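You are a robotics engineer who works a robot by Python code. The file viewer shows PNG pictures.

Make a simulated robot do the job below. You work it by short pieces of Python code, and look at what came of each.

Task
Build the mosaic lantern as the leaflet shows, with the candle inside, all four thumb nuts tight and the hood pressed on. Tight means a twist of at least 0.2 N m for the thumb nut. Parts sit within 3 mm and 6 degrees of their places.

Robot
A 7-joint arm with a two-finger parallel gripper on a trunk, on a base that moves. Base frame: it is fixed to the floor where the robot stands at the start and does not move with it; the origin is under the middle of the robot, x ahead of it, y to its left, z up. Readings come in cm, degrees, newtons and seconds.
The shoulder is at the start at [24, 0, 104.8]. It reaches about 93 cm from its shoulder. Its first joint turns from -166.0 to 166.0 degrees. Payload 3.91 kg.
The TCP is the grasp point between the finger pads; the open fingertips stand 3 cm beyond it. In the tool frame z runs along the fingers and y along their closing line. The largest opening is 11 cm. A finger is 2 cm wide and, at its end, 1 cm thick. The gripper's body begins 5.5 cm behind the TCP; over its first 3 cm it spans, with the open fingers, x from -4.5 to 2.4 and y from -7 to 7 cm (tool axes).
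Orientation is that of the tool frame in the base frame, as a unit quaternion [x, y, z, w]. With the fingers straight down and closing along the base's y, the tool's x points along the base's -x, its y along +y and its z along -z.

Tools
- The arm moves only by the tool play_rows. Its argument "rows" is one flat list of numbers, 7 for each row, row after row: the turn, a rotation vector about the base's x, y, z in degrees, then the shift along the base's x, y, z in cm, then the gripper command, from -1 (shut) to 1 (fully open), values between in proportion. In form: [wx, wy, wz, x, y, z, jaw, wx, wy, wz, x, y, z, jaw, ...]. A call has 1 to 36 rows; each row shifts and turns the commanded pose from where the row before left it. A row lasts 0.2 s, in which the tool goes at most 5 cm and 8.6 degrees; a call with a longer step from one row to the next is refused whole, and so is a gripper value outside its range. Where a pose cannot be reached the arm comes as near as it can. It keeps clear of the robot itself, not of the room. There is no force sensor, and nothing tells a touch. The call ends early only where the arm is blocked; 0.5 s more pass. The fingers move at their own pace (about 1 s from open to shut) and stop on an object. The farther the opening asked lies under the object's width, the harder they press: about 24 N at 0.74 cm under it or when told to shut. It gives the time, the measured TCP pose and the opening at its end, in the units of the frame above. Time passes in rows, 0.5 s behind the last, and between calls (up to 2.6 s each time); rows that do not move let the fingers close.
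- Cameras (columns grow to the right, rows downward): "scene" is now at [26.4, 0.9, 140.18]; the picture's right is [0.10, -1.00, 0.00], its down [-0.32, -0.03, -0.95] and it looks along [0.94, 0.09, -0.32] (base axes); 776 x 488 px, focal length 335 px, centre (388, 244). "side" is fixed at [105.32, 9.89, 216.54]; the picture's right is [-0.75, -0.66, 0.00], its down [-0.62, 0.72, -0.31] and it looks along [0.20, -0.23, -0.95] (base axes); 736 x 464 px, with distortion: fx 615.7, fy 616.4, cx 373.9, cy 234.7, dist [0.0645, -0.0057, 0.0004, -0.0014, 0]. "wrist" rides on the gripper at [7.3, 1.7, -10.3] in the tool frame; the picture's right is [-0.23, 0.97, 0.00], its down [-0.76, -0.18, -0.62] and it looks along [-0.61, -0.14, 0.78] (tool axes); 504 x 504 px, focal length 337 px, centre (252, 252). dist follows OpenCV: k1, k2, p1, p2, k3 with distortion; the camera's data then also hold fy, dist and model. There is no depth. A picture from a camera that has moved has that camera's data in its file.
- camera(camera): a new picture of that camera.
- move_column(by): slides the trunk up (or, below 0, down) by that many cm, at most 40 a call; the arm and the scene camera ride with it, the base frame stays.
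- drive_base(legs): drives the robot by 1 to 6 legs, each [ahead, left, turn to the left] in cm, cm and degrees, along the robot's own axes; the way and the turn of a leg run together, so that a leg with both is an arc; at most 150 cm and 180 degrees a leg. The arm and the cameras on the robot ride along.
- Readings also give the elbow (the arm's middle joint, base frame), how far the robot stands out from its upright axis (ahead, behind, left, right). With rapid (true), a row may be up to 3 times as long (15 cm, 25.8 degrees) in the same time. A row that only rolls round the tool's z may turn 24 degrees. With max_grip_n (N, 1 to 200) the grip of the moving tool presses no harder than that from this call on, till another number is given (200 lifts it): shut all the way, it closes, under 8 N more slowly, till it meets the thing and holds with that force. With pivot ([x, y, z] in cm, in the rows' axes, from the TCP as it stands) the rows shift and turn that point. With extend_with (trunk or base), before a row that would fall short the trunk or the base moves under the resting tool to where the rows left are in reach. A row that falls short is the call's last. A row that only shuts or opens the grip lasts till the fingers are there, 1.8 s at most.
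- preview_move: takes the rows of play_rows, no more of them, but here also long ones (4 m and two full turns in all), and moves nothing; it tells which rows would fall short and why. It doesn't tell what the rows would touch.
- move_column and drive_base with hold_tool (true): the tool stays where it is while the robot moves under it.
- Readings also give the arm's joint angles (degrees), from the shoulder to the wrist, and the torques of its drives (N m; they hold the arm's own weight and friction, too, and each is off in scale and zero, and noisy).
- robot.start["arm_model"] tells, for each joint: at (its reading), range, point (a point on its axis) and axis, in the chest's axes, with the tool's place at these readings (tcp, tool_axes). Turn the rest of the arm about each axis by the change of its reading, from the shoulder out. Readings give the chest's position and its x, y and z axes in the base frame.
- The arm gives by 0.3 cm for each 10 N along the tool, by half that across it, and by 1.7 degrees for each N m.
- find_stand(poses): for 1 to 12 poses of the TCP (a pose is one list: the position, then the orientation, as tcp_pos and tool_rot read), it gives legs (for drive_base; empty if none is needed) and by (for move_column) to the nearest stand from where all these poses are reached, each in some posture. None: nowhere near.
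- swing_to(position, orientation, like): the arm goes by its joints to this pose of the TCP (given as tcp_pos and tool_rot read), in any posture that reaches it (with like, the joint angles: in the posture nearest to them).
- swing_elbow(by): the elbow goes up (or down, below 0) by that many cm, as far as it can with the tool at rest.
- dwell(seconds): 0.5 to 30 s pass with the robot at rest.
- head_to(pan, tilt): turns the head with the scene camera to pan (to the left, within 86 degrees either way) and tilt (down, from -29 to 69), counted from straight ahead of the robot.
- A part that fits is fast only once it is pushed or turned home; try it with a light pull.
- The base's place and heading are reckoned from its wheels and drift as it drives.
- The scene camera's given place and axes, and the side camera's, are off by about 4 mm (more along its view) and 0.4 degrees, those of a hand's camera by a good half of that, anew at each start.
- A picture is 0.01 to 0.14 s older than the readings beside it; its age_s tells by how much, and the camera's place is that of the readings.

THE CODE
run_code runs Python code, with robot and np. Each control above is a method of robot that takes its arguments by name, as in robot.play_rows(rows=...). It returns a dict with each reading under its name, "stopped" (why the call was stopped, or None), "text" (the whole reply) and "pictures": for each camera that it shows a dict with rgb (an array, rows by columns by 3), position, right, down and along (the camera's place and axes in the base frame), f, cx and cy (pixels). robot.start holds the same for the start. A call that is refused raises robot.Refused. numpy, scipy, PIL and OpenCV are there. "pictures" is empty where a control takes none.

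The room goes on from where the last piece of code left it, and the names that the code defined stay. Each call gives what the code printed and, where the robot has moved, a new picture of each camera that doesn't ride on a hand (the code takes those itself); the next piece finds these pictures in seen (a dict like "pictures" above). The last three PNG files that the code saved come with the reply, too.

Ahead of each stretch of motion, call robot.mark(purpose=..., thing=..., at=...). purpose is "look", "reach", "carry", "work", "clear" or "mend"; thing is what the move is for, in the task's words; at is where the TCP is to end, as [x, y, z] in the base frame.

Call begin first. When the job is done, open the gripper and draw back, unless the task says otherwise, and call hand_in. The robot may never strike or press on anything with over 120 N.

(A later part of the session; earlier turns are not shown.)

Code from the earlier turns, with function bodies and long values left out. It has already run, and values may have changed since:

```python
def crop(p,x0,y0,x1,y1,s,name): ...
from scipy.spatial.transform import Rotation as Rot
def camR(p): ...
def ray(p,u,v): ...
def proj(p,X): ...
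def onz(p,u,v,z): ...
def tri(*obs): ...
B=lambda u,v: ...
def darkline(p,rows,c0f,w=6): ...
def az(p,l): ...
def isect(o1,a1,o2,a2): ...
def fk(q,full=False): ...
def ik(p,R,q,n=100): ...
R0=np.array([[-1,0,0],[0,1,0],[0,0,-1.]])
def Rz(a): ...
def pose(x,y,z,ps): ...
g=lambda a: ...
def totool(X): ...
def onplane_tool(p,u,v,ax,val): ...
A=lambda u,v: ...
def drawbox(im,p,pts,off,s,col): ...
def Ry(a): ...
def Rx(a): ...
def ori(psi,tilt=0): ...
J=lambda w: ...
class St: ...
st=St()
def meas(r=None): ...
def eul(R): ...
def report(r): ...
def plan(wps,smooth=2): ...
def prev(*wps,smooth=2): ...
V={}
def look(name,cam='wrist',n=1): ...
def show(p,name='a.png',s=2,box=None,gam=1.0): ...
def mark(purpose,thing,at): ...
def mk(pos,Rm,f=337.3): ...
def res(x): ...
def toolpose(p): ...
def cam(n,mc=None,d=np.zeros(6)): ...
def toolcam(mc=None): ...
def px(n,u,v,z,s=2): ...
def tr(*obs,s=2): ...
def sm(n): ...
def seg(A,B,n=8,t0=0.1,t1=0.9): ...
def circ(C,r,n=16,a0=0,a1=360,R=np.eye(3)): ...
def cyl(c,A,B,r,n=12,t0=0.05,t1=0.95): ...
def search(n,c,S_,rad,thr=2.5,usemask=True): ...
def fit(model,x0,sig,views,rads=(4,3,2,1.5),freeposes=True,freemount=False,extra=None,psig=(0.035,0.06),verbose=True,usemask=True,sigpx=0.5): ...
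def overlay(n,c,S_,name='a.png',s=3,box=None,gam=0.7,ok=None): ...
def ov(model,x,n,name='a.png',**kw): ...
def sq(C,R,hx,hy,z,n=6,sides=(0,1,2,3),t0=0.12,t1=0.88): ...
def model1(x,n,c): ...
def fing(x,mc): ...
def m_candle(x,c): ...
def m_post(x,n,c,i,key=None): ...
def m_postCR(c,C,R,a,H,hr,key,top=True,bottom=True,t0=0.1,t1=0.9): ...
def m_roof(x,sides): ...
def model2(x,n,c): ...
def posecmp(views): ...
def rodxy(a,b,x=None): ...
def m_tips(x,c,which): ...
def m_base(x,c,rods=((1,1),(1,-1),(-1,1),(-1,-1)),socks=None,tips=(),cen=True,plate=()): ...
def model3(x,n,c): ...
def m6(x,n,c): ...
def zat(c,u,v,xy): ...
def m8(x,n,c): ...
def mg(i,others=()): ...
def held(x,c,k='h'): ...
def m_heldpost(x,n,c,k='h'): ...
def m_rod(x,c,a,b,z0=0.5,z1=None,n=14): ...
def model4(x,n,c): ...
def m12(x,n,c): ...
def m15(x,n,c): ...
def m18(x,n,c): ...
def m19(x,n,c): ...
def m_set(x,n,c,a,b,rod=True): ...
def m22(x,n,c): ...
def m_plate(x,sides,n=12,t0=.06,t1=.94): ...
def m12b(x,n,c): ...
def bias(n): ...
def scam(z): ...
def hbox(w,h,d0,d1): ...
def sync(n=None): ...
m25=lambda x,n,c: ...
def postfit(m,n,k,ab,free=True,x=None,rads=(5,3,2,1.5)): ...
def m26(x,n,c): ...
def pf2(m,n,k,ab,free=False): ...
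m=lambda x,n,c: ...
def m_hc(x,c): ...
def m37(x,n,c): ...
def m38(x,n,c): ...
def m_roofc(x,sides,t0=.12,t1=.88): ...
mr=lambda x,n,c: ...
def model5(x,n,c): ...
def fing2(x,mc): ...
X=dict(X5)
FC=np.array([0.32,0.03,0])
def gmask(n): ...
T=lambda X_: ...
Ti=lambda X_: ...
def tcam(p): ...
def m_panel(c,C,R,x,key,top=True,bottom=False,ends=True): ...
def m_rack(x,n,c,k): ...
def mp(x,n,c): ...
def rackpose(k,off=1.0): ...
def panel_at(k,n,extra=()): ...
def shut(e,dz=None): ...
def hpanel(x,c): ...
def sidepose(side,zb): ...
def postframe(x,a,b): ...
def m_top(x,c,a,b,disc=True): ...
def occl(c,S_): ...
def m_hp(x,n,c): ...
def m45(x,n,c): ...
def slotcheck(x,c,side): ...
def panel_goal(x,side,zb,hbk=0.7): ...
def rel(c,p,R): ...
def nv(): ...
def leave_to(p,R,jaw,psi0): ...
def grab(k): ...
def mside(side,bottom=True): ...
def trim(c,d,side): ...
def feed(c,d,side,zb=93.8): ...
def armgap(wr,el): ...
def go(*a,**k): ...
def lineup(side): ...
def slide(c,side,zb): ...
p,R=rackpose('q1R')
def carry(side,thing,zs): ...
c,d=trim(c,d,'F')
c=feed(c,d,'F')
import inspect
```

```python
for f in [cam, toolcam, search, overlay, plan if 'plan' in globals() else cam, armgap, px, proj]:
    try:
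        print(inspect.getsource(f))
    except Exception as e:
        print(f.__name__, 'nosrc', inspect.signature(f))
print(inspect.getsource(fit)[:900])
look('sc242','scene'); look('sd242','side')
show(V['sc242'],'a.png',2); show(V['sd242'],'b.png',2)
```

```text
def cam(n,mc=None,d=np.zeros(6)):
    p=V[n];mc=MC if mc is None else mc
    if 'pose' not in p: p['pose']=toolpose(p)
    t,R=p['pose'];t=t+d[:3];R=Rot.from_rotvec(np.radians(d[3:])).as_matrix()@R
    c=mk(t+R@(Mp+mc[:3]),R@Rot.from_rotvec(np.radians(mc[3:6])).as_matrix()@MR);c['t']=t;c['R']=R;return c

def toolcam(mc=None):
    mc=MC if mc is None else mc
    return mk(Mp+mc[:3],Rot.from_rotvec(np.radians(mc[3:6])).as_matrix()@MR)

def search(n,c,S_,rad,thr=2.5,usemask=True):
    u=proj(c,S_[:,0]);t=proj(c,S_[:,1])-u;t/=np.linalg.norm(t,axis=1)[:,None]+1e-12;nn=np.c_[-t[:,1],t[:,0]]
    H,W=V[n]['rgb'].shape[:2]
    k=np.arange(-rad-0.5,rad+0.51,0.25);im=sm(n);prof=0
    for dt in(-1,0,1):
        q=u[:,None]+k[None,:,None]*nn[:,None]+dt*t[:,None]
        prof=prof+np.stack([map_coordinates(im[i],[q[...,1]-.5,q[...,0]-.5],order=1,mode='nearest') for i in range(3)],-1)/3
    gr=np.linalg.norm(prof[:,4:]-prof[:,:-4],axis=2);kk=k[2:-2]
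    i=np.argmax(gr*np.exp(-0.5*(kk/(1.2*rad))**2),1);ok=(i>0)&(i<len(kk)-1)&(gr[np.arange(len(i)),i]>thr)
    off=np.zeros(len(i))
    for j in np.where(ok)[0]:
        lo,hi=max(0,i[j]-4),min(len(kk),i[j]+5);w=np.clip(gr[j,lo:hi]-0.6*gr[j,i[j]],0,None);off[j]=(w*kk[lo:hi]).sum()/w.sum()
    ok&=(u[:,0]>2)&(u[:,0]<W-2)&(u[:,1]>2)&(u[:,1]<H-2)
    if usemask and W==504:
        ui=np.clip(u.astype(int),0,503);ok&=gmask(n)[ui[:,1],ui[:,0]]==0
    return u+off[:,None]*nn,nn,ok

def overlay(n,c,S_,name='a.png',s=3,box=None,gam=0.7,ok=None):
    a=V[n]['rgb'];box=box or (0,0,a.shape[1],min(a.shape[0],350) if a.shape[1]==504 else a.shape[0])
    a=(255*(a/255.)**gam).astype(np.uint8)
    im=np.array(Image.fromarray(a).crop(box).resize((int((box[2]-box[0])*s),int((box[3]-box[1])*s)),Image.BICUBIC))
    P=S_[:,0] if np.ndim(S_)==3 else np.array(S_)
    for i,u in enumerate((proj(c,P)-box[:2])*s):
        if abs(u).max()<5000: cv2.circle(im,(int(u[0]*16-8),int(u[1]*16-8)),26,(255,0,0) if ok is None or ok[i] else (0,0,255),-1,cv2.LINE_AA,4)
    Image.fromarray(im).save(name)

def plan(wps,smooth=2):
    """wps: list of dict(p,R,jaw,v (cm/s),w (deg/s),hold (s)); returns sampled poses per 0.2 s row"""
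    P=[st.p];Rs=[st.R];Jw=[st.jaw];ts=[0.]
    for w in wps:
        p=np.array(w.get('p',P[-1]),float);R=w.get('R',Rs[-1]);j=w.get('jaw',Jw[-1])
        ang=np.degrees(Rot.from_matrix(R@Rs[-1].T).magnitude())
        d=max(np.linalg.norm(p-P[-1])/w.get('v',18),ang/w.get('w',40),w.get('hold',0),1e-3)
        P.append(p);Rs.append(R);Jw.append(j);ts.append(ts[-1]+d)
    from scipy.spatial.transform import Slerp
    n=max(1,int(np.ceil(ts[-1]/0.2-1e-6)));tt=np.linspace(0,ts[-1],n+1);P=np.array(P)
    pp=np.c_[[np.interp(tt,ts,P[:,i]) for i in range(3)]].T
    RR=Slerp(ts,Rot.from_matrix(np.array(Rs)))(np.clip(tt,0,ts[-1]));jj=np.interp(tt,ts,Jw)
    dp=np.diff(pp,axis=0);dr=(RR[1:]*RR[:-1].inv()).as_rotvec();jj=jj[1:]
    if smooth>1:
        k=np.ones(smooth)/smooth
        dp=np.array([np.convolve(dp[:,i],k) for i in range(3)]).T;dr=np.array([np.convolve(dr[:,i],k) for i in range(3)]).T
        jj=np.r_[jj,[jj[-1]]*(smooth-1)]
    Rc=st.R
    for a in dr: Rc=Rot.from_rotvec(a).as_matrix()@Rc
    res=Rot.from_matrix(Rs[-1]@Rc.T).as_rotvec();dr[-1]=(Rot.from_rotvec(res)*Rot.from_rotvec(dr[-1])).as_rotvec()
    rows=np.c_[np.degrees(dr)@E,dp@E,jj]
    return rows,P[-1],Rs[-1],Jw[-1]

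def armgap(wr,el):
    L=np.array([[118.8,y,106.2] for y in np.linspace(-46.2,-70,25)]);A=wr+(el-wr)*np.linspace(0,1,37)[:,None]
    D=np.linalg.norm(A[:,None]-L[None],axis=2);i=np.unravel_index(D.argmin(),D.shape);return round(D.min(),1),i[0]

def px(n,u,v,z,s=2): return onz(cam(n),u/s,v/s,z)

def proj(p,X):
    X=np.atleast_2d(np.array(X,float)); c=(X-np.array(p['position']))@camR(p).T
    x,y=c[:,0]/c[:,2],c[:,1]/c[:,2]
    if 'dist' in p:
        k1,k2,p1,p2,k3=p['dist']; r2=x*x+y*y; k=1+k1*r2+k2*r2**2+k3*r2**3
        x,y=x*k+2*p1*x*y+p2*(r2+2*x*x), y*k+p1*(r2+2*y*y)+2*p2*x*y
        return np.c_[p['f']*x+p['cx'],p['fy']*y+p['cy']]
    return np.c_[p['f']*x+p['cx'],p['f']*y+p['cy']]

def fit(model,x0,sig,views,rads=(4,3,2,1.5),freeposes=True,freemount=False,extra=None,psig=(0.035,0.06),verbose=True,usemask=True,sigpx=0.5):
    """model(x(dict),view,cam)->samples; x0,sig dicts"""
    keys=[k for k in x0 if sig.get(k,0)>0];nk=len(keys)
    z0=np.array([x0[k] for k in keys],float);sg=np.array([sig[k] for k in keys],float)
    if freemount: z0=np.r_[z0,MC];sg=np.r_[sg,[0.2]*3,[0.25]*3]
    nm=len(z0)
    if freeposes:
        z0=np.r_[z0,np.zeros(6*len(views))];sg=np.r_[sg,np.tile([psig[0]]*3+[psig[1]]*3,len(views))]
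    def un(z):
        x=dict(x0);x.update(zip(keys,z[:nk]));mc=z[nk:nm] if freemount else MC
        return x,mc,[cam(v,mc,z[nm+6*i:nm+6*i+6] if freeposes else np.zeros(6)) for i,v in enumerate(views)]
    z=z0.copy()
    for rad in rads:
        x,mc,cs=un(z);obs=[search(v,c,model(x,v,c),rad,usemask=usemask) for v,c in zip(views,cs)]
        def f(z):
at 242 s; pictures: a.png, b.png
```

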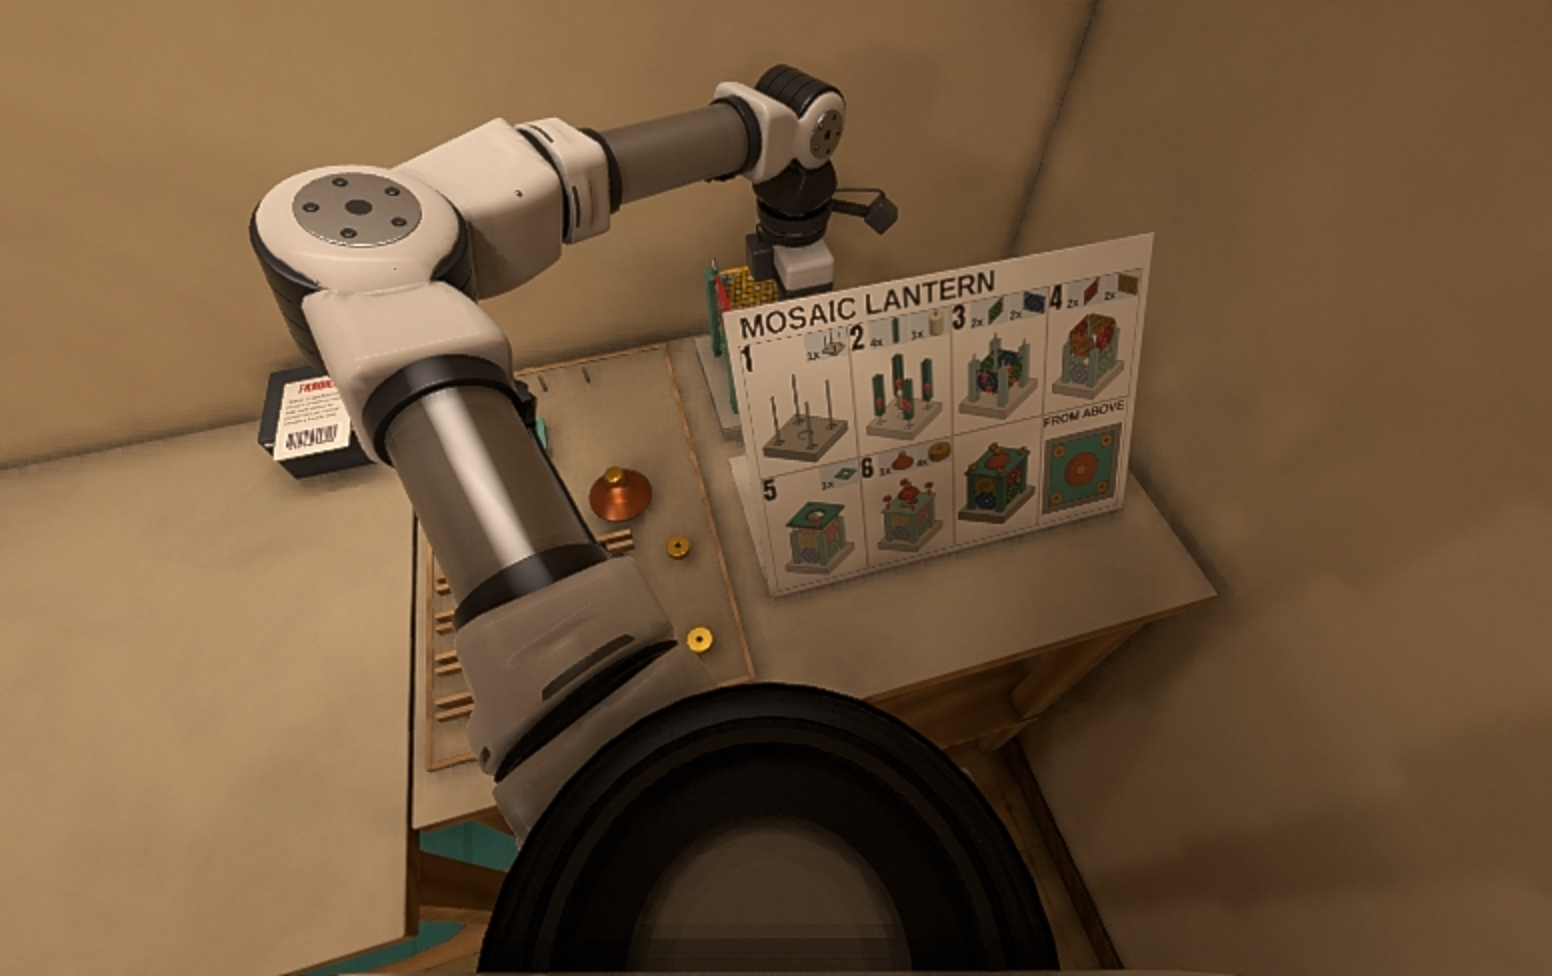

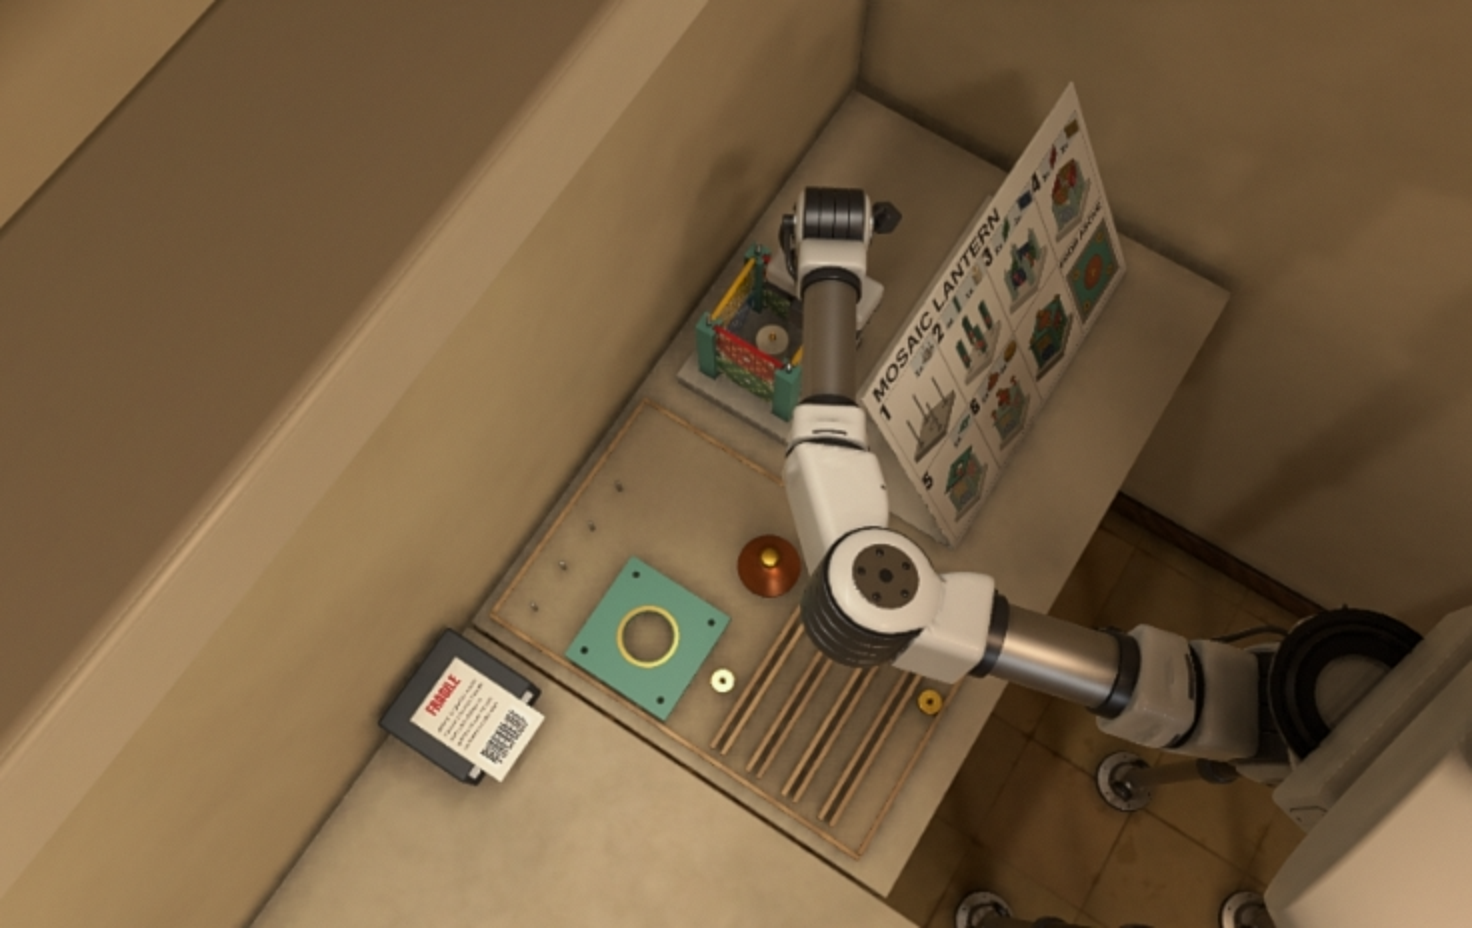

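```python
def vis(P,margin=20):
    out=[]
    for n,p in V.items():
        if p['rgb'].shape[1]!=504: continue
        try: c=cam(n)
        except Exception as e: continue
        P_=np.atleast_2d(P)
        if ((P_-c['position'])@camR(c).T)[:,2].min()<=0: continue
        u=proj(c,P_)
        if (u>margin).all() and (u[:,0]<504-margin).all() and (u[:,1]<370).all():
            out.append((n,round(float(np.linalg.norm(P_.mean(0)-c['position'])),1),u.mean(0).round().tolist(),round(eul(c['R'])[0])))
    return out
print(vis([X['rx'],X['ry'],X['rz']]))
print(vis([120.2,-33,83]))
```

```text
[('v0', 58.2, [166.0, 289.0], 13), ('v1', 38.8, [291.0, 146.0], 0), ('v12', 61.7, [376.0, 318.0], 90), ('v13', 61.3, [373.0, 321.0], 91), ('v14', 59.9, [376.0, 331.0], 91), ('v19', 60.5, [315.0, 327.0], 91), ('v20', 60.3, [314.0, 330.0], 91), ('v21', 59.2, [317.0, 338.0], 91), ('v41', 28.3, [79.0, 160.0], 91), ('v42', 28.3, [77.0, 158.0], 91), ('v43', 23.0, [33.0, 214.0], 91), ('v44', 22.9, [25.0, 213.0], 91), ('v51', 35.8, [42.0, 316.0], 90), ('v53', 34.1, [20.0, 354.0], 90), ('v59', 33.3, [86.0, 306.0], 90), ('v60', 30.8, [68.0, 344.0], 90), ('v61', 31.0, [69.0, 346.0], 90), ('v62', 55.7, [376.0, 326.0], 91), ('v63', 54.5, [379.0, 339.0], 92), ('v64', 54.4, [382.0, 343.0], 92), ('v65', 54.2, [383.0, 342.0], 91), ('v66', 53.6, [385.0, 345.0], 91), ('v71', 54.9, [310.0, 332.0], 91), ('v72', 53.7, [313.0, 352.0], 91), ('v73', 53.8, [315.0, 351.0], 91), ('v74', 53.0, [316.0, 357.0], 91), ('v76', 30.8, [129.0, 300.0], 91), ('v77', 28.5, [123.0, 333.0], 91), ('v78', 28.4, [118.0, 336.0], 91), ('v94', 55.9, [377.0, 324.0], 91), ('v95', 54.6, [386.0, 339.0], 91), ('v96', 53.8, [386.0, 346.0], 91), ('v101', 55.0, [310.0, 334.0], 92), ('v102', 53.9, [314.0, 347.0], 92), ('v103', 53.5, [313.0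, 349.0], 92), ('v104', 52.9, [314.0, 356.0], 92)]
[('v0', 58.7, [66.0, 264.0], 13), ('v1', 38.3, [144.0, 120.0], 0), ('v12', 52.7, [426.0, 251.0], 90), ('v13', 52.1, [424.0, 255.0], 91), ('v14', 50.6, [429.0, 264.0], 91), ('v15', 43.0, [483.0, 348.0], 91), ('v16', 42.7, [483.0, 346.0], 91), ('v19', 50.0, [351.0, 264.0], 91), ('v20', 49.6, [350.0, 268.0], 91), ('v21', 48.4, [355.0, 275.0], 91), ('v22', 40.4, [385.0, 362.0], 91), ('v23', 40.4, [382.0, 362.0], 91), ('v59', 23.4, [53.0, 139.0], 90), ('v61', 20.2, [20.0, 170.0], 90), ('v62', 46.7, [435.0, 252.0], 91), ('v63', 45.4, [443.0, 265.0], 92), ('v64', 45.3, [446.0, 269.0], 92), ('v65', 45.0, [447.0, 268.0], 91), ('v66', 44.4, [450.0, 270.0], 91), ('v71', 44.3, [351.0, 262.0], 91), ('v72', 42.7, [357.0, 283.0], 91), ('v73', 42.8, [359.0, 282.0], 91), ('v74', 42.0, [362.0, 288.0], 91), ('v76', 21.1, [124.0, 120.0], 91), ('v77', 17.8, [110.0, 146.0], 91), ('v78', 17.6, [102.0, 147.0], 91), ('v94', 47.0, [437.0, 250.0], 91), ('v95', 45.4, [448.0, 265.0], 91), ('v96', 44.5, [451.0, 271.0], 91), ('v97', 41.5, [474.0, 308.0], 91), ('v101', 44.3, [352.0, 266.0], 92), ('v102', 43.0, [358.0, 279.0], 92), ('v103', 42.6, [357.0, 281.0], 92), ('v104', 41.8, [359.0, 287.0], 92), ('v105', 38.7, [374.0, 325.0], 91)]
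at 242 s; pictures: none, as the robot has not moved
```

```python
show(V['v1'],'a.png',4,(90,60,400,260),0.7); show(V['v41'],'b.png',4,(0,60,260,300),0.7); show(V['v77'],'c.png',3,(0,40,300,440),0.7)
```

```text
at 242 s; pictures: a.png, b.png, c.png
```

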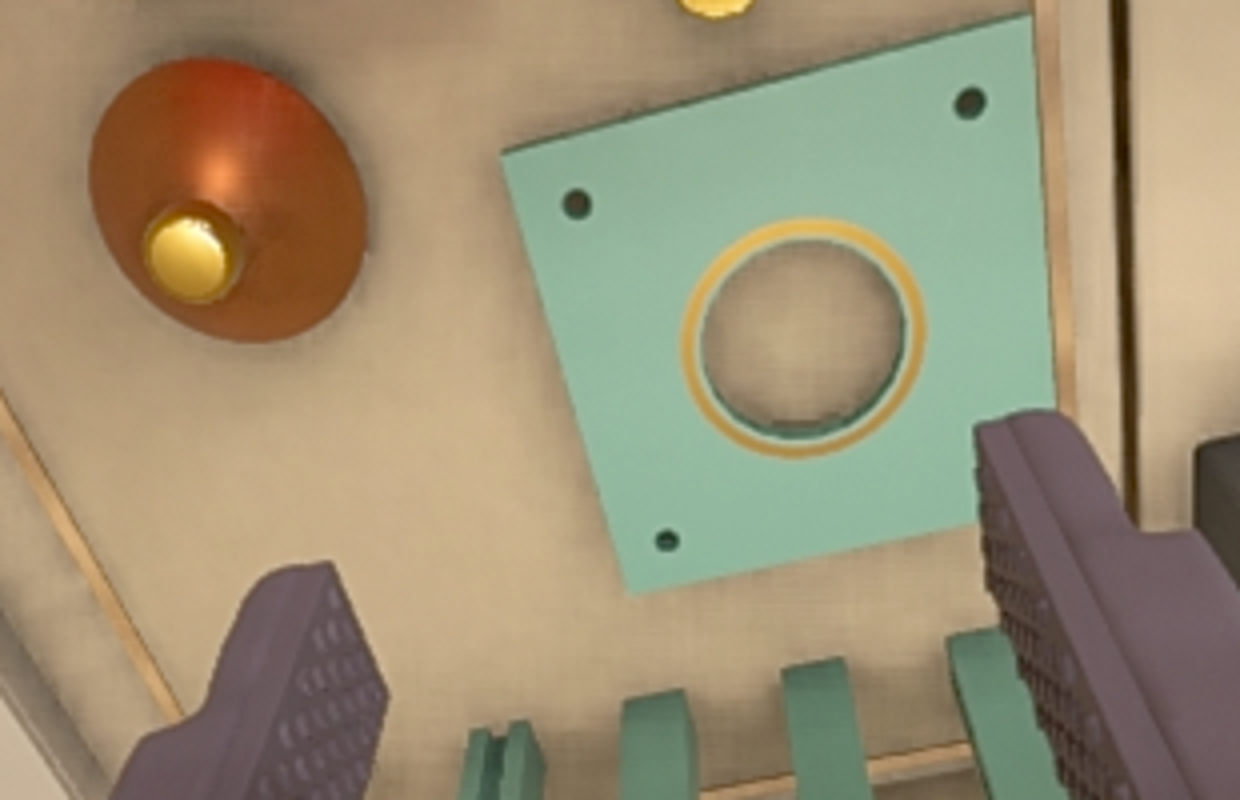

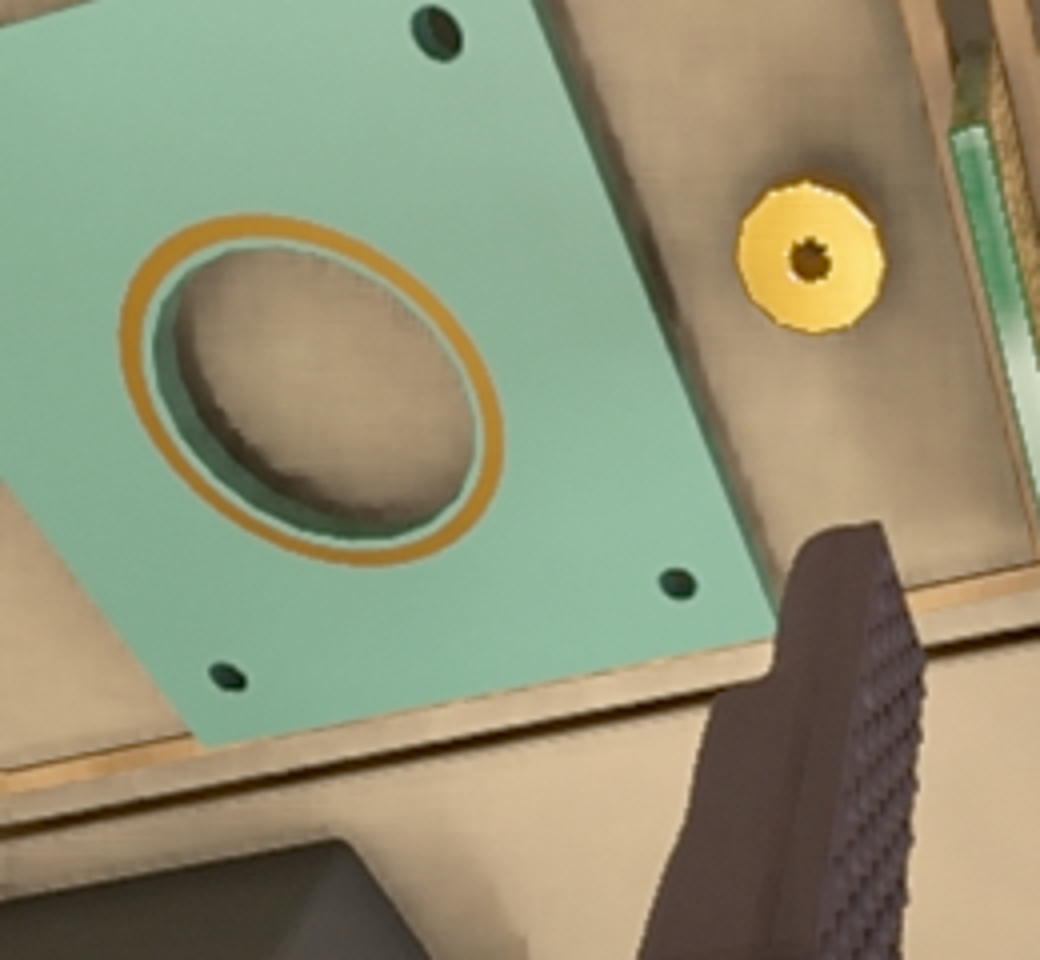

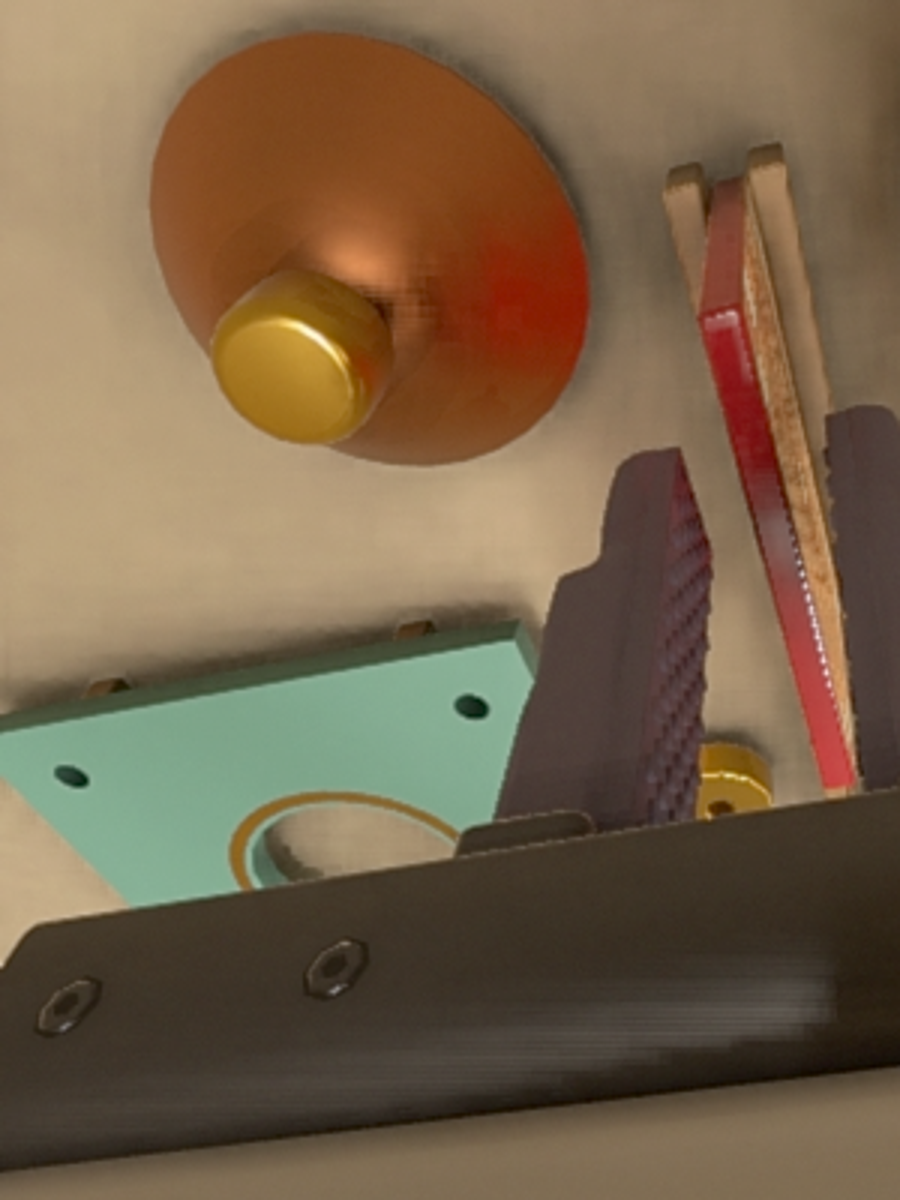

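```python
print('v41 hole',[px('v41',(0+u/4)*2,(60+v/4)*2,82.01).round(2) for u,v in[(153,350),(476,440),(260,246),(370,538)]])
print('ring',[px('v41',(0+u/4)*2,(60+v/4)*2,82.01).round(2) for u,v in[(119,340),(504,440),(250,213),(370,568)]])
print('batten',[px('v77',(0+u/3)*2,(40+v/3)*2,81.2).round(2) for u,v in[(110,680),(417,623)]])
X.update(rcr=2.3,rro=2.85,rri=2.5,rth=0.8)
def mr(x,v,c):
    C=np.array([x['rx'],x['ry'],x['rz']])
    return np.concatenate(m_roofc(x,(0,1,2,3))+[circ(C,x['rro'],24)])
y=fit(mr,X,dict(rx=.1,ry=.1,rz=.1,ra=.3,rs=.05,rro=.1),['v1','v41','v42'],rads=(3,2,1.5))
ov(mr,y,'v41','a.png',s=4,box=(0,60,260,300))
# hood
k1=tr(('v1',(90+189/4)*2,(60+258/4)*2),('v77',(0+283/3)*2,(40+375/3)*2));print(k1)
for z in (81,81.3,81.6,82):
    P=np.array([px('v77',u/3*2,(40+v/3)*2,z) for u,v in[(320,32),(150,195),(590,300),(425,465),(480,90),(200,85),(555,400)]]);Q=np.array([px('v1',(90+u/4)*2,(60+v/4)*2,z) for u,v in[(208,57),(88,170),(367,225),(252,343),(130,275),(320,110)]])
    def cf(P):
        A=np.c_[2*P[:,:2],np.ones(len(P))];s=np.linalg.lstsq(A,(P[:,:2]**2).sum(1),rcond=None)[0];return s[:2].round(2),np.sqrt(s[2]+s[0]**2+s[1]**2).round(2)
    print(z,cf(P),cf(Q))
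```

```text
v41 hole [array([128.99, -20.4 ,  82.01]), array([124.16, -17.61,  82.01]), array([126.15, -21.62,  82.01]), array([127.09, -16.17,  82.01])]
ring [array([129.47, -20.69,  82.01]), array([123.65, -17.5 ,  82.01]), array([126.02, -22.14,  82.01]), array([127.42, -15.56,  82.01])]
batten [array([129.88, -25.8 ,  81.2 ]), array([122.41, -25.87,  81.2 ])]
ra=0.658(0.061)  rx=126.634(0.026)  ry=-18.904(0.024)  rz=82.000(0.035)  rs=6.583(0.008)  rro=2.777(0.006)
   v1 n 84 / 96 med|e| 0.10 [ 0.001  0.008  0.017  0.015 -0.005 -0.012]
   v41 n 74 / 96 med|e| 0.11 [-0.016 -0.025 -0.01  -0.012  0.025 -0.008]
   v42 n 75 / 96 med|e| 0.12 [ 0.014  0.015 -0.005  0.013  0.006  0.016]
(array([119.999, -32.998,  85.217]), [0.07, 0.07])
81 (array([120.07, -32.91]), np.float64(3.63)) (array([119.97, -33.02]), np.float64(3.6))
81.3 (array([119.93, -32.99]), np.float64(3.57)) (array([119.91, -32.92]), np.float64(3.57))
81.6 (array([119.8 , -33.07]), np.float64(3.5)) (array([119.85, -32.81]), np.float64(3.54))
82 (array([119.63, -33.17]), np.float64(3.42)) (array([119.76, -32.67]), np.float64(3.5))
at 242 s; pictures: a.png
```

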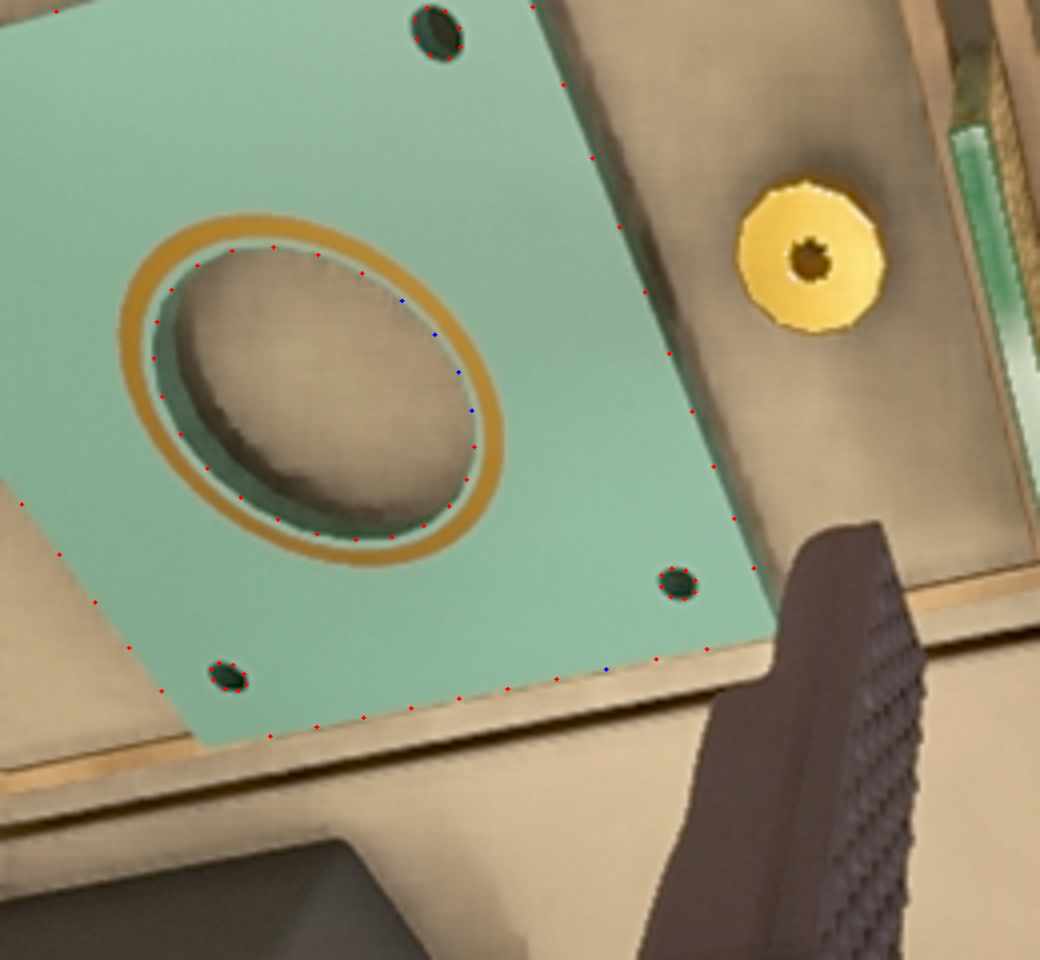

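```python
X.update({k:y[k] for k in('rx','ry','rz','ra','rs')});X['rcr']=2.777;X['rro']=3.33
def m_roof(x,sides=(0,1,2,3),ring=True):
    C=np.array([x['rx'],x['ry'],x['rz']]);o=m_roofc(x,sides)+[circ(C,x['rcr'],24)]
    if ring:o.append(circ(C,x['rro'],24))
    return o
def roofgrip(x):
    R=ori(90+x['ra']);C=np.array([x['rx'],x['ry'],0])+Rz(x['ra'])@[(6.58+2.63)/2,0,0]
    p=C-R@[FC[0],FC[1],0];p[2]=x['rz']-1.05+2.95
    return p,R
pg,Rg=roofgrip(X);print(pg)
mark('clear','yellow panel',[st.p[0],st.p[1],101])
go(dict(jaw=J(2.0),hold=0.2),smooth=1,quiet=True);sync()
mark('reach','roof',pg)
wps=[dict(p=[st.p[0],st.p[1],101],v=12),dict(p=[129.5,-46,102],v=18),dict(p=[131,-28,97],R=Rg,jaw=J(5.4),v=20),dict(p=pg+[0,0,5.5],v=18),dict(p=pg+[0,0,4],v=4)]
prev(*wps)
go(*wps,max_grip_n=200)
n=nv();show(V[n],'a.png',2,None,0.7)
```

```text
[131.265 -18.531  83.9  ]
16 every row is in reach
t 246.0 tcp [131.52 -18.38  87.98] eul [91.11  0.07 -0.09] err [0.26 0.16 0.08] [ 0.08 -0.09  0.45] w 5.41 stop None
    q [-70.9, 92.5, 105.7, 75.4, 83.6, 75.5, 70.4] tq [-0.57, 19.54, -8.64, -0.17, -0.1, 0.0, -0.2] elb [ 97.  -10.8 117.1] chest z 116.34
at 246 s; pictures: scene, side, a.png
```

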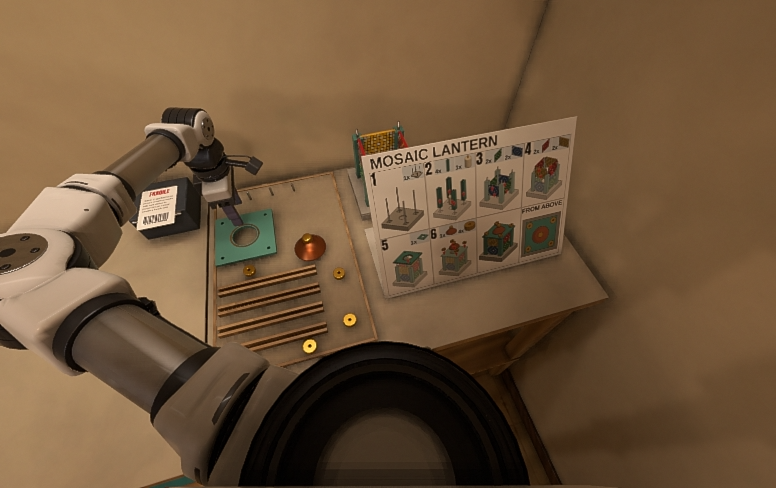

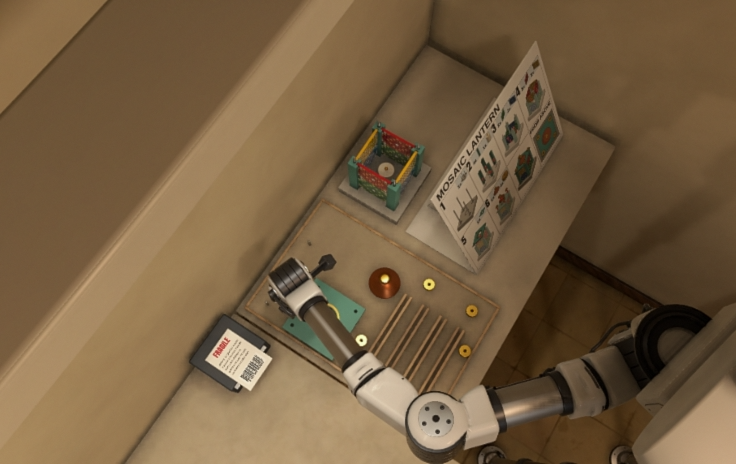

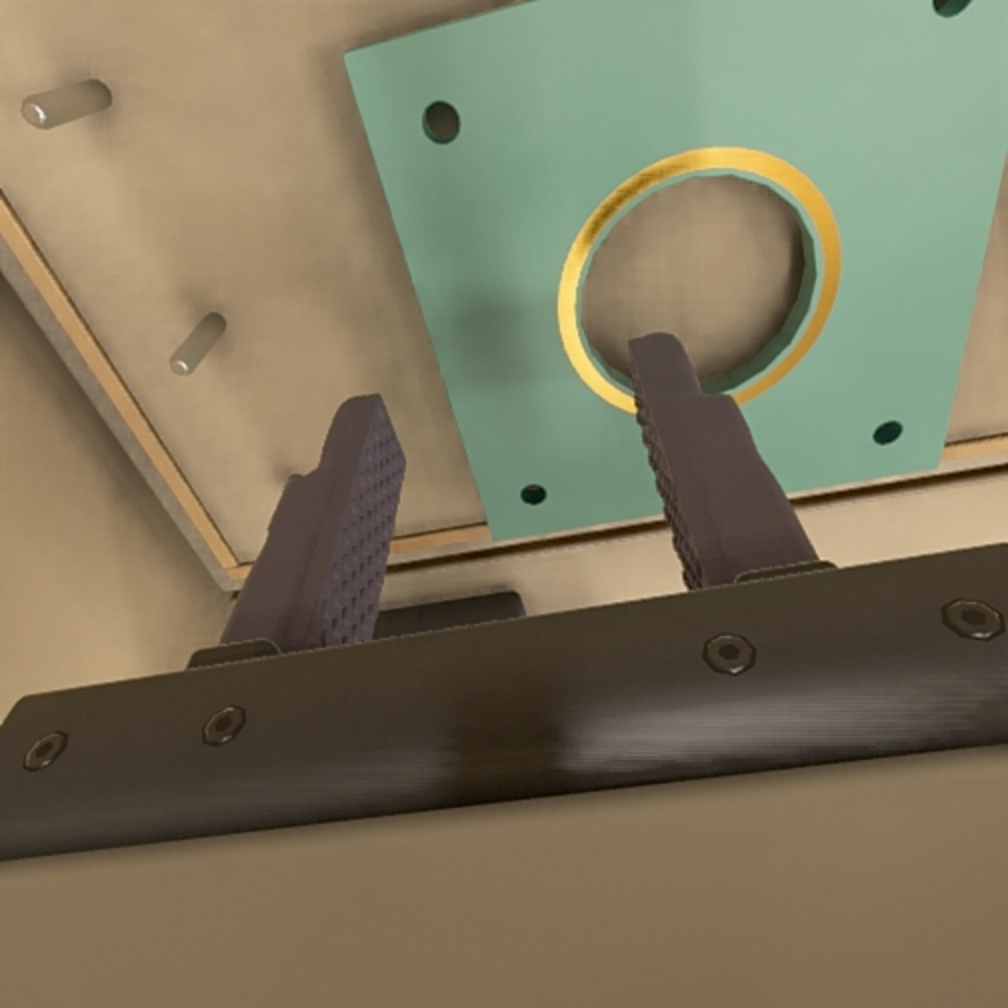

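```python
mr=lambda x,v,c:np.concatenate(m_roof(x))
y=fit(mr,X,dict(rx=.05,ry=.05,rz=.05,ra=.1,rcr=.05,rro=.05,rs=.02),[n],rads=(4,2,1.5),psig=(0.12,0.12))
posecmp([n]);ov(mr,y,n,'a.png',s=2.5)
show(seen['side'],'b.png',6,(320,100,460,240),0.8)
```

```text
ra=0.593(0.081)  rx=126.618(0.046)  ry=-18.905(0.046)  rz=81.985(0.046)  rs=6.578(0.010)  rcr=2.781(0.007)  rro=3.342(0.007)
   v106 n 91 / 120 med|e| 0.14 [ 0.089  0.005  0.083  0.03  -0.033  0.094]
v106 fit [131.32 -18.31  87.77] reply-fit [ 0.2  -0.07  0.21] [0.02 0.01 0.09] pic-fit [-0.09 -0.   -0.08] [-0.03  0.03 -0.09] cmd-fit [-0.06 -0.22  0.13] [-0.06  0.1  -0.37]
at 246 s; pictures: a.png, b.png
```

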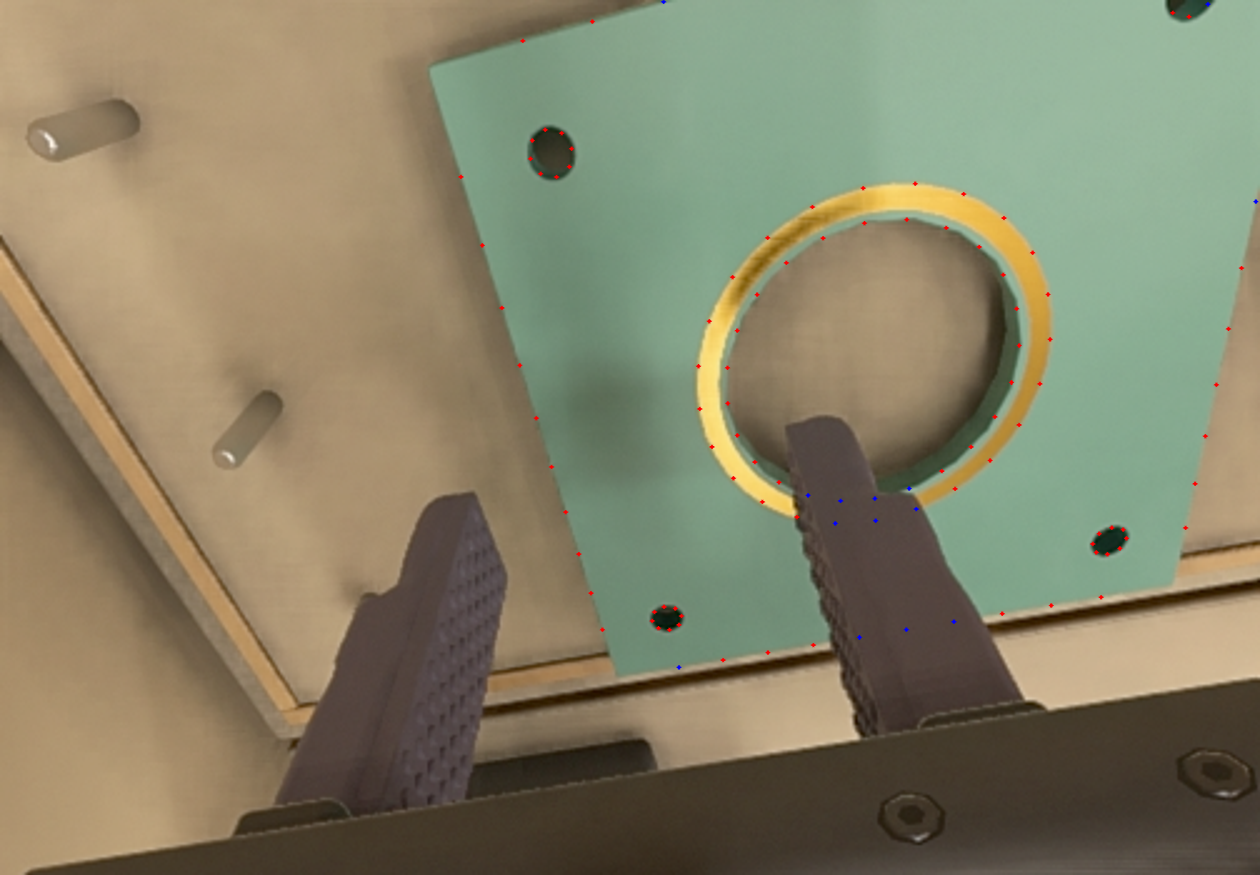

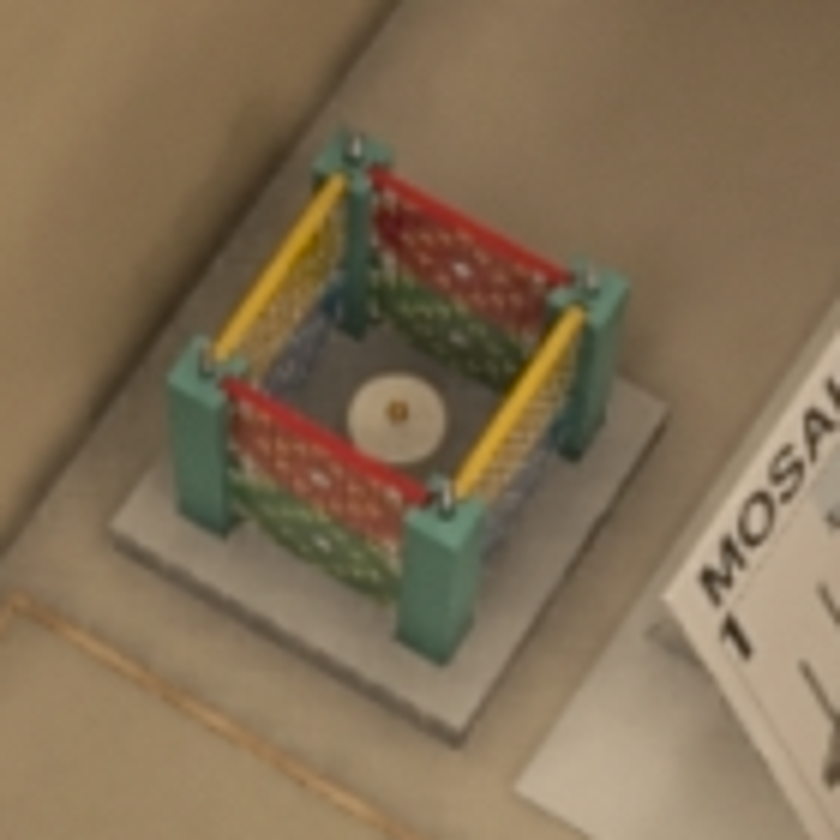

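```python
c=fit.last[n][0];X.update({k:y[k] for k in('rx','ry','rz','ra','rcr','rro')})
pg,Rg=roofgrip(X)
d=(st.p-c['t'])*0.5
go(dict(p=pg+d,R=Rz(-0.2)@Rg,jaw=J(4.9),v=5),quiet=True)
go(dict(jaw=J(3.9),hold=0.4),dict(jaw=-1,hold=0.2),dict(hold=0.4),smooth=1)
n=nv();show(V[n],'a.png',2,None,0.7)
# roof in the hand: pose relative to the tool
def m_roofh(x,v,c,sides=(0,1,2,3)):
    Rr=c['R']@R0.T@Rz(-90)@Rot.from_rotvec(np.radians([x['ga'],x['gb'],x['gc']])).as_matrix();C=c['t']+c['R']@[x['gx'],x['gy'],x['gz']]
    o=[sq(C,Rr,6.58,6.58,0,14,sides=sides,t0=.05,t1=.95),circ(C,x['rcr'],24,R=Rr),circ(C,x['rro'],32,R=Rr)]
    for a in(-1,1):
        for b in(-1,1): o.append(circ(C+Rr@[a*5,b*5,0],x['rhr'],12,R=Rr))
    return np.concatenate(o)
X.update(gx=0.32,gy=4.63,gz=1.9,ga=0,gb=0,gc=0)
GS=dict(gx=.3,gy=.3,gz=.3,ga=2,gb=2,gc=2)
y=fit(m_roofh,X,GS,[n],rads=(6,4,2,1.5),freeposes=False);ov(m_roofh,y,n,'b.png',s=2.5)
```

```text
t 249.3 tcp [131.28 -18.56  83.94] eul [90.63  0.15 -0.17] err [ 0.06  0.08 -0.01] [ 0.15 -0.17  0.23] w 3.83 stop None
    q [-70.2, 89.4, 107.8, 74.2, 85.7, 72.7, 70.8] tq [-0.44, 19.1, -8.12, -0.62, -0.25, 0.29, -0.14] elb [ 97.4 -10.9 114.9] chest z 116.34
gx=0.250(0.005)  gy=4.708(0.005)  gz=1.882(0.010)  ga=-0.282(0.132)  gb=0.003(0.117)  gc=-1.547(0.060)
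   v107 n 88 / 160 med|e| 0.20
at 249 s; pictures: scene, side, a.png, b.png
```

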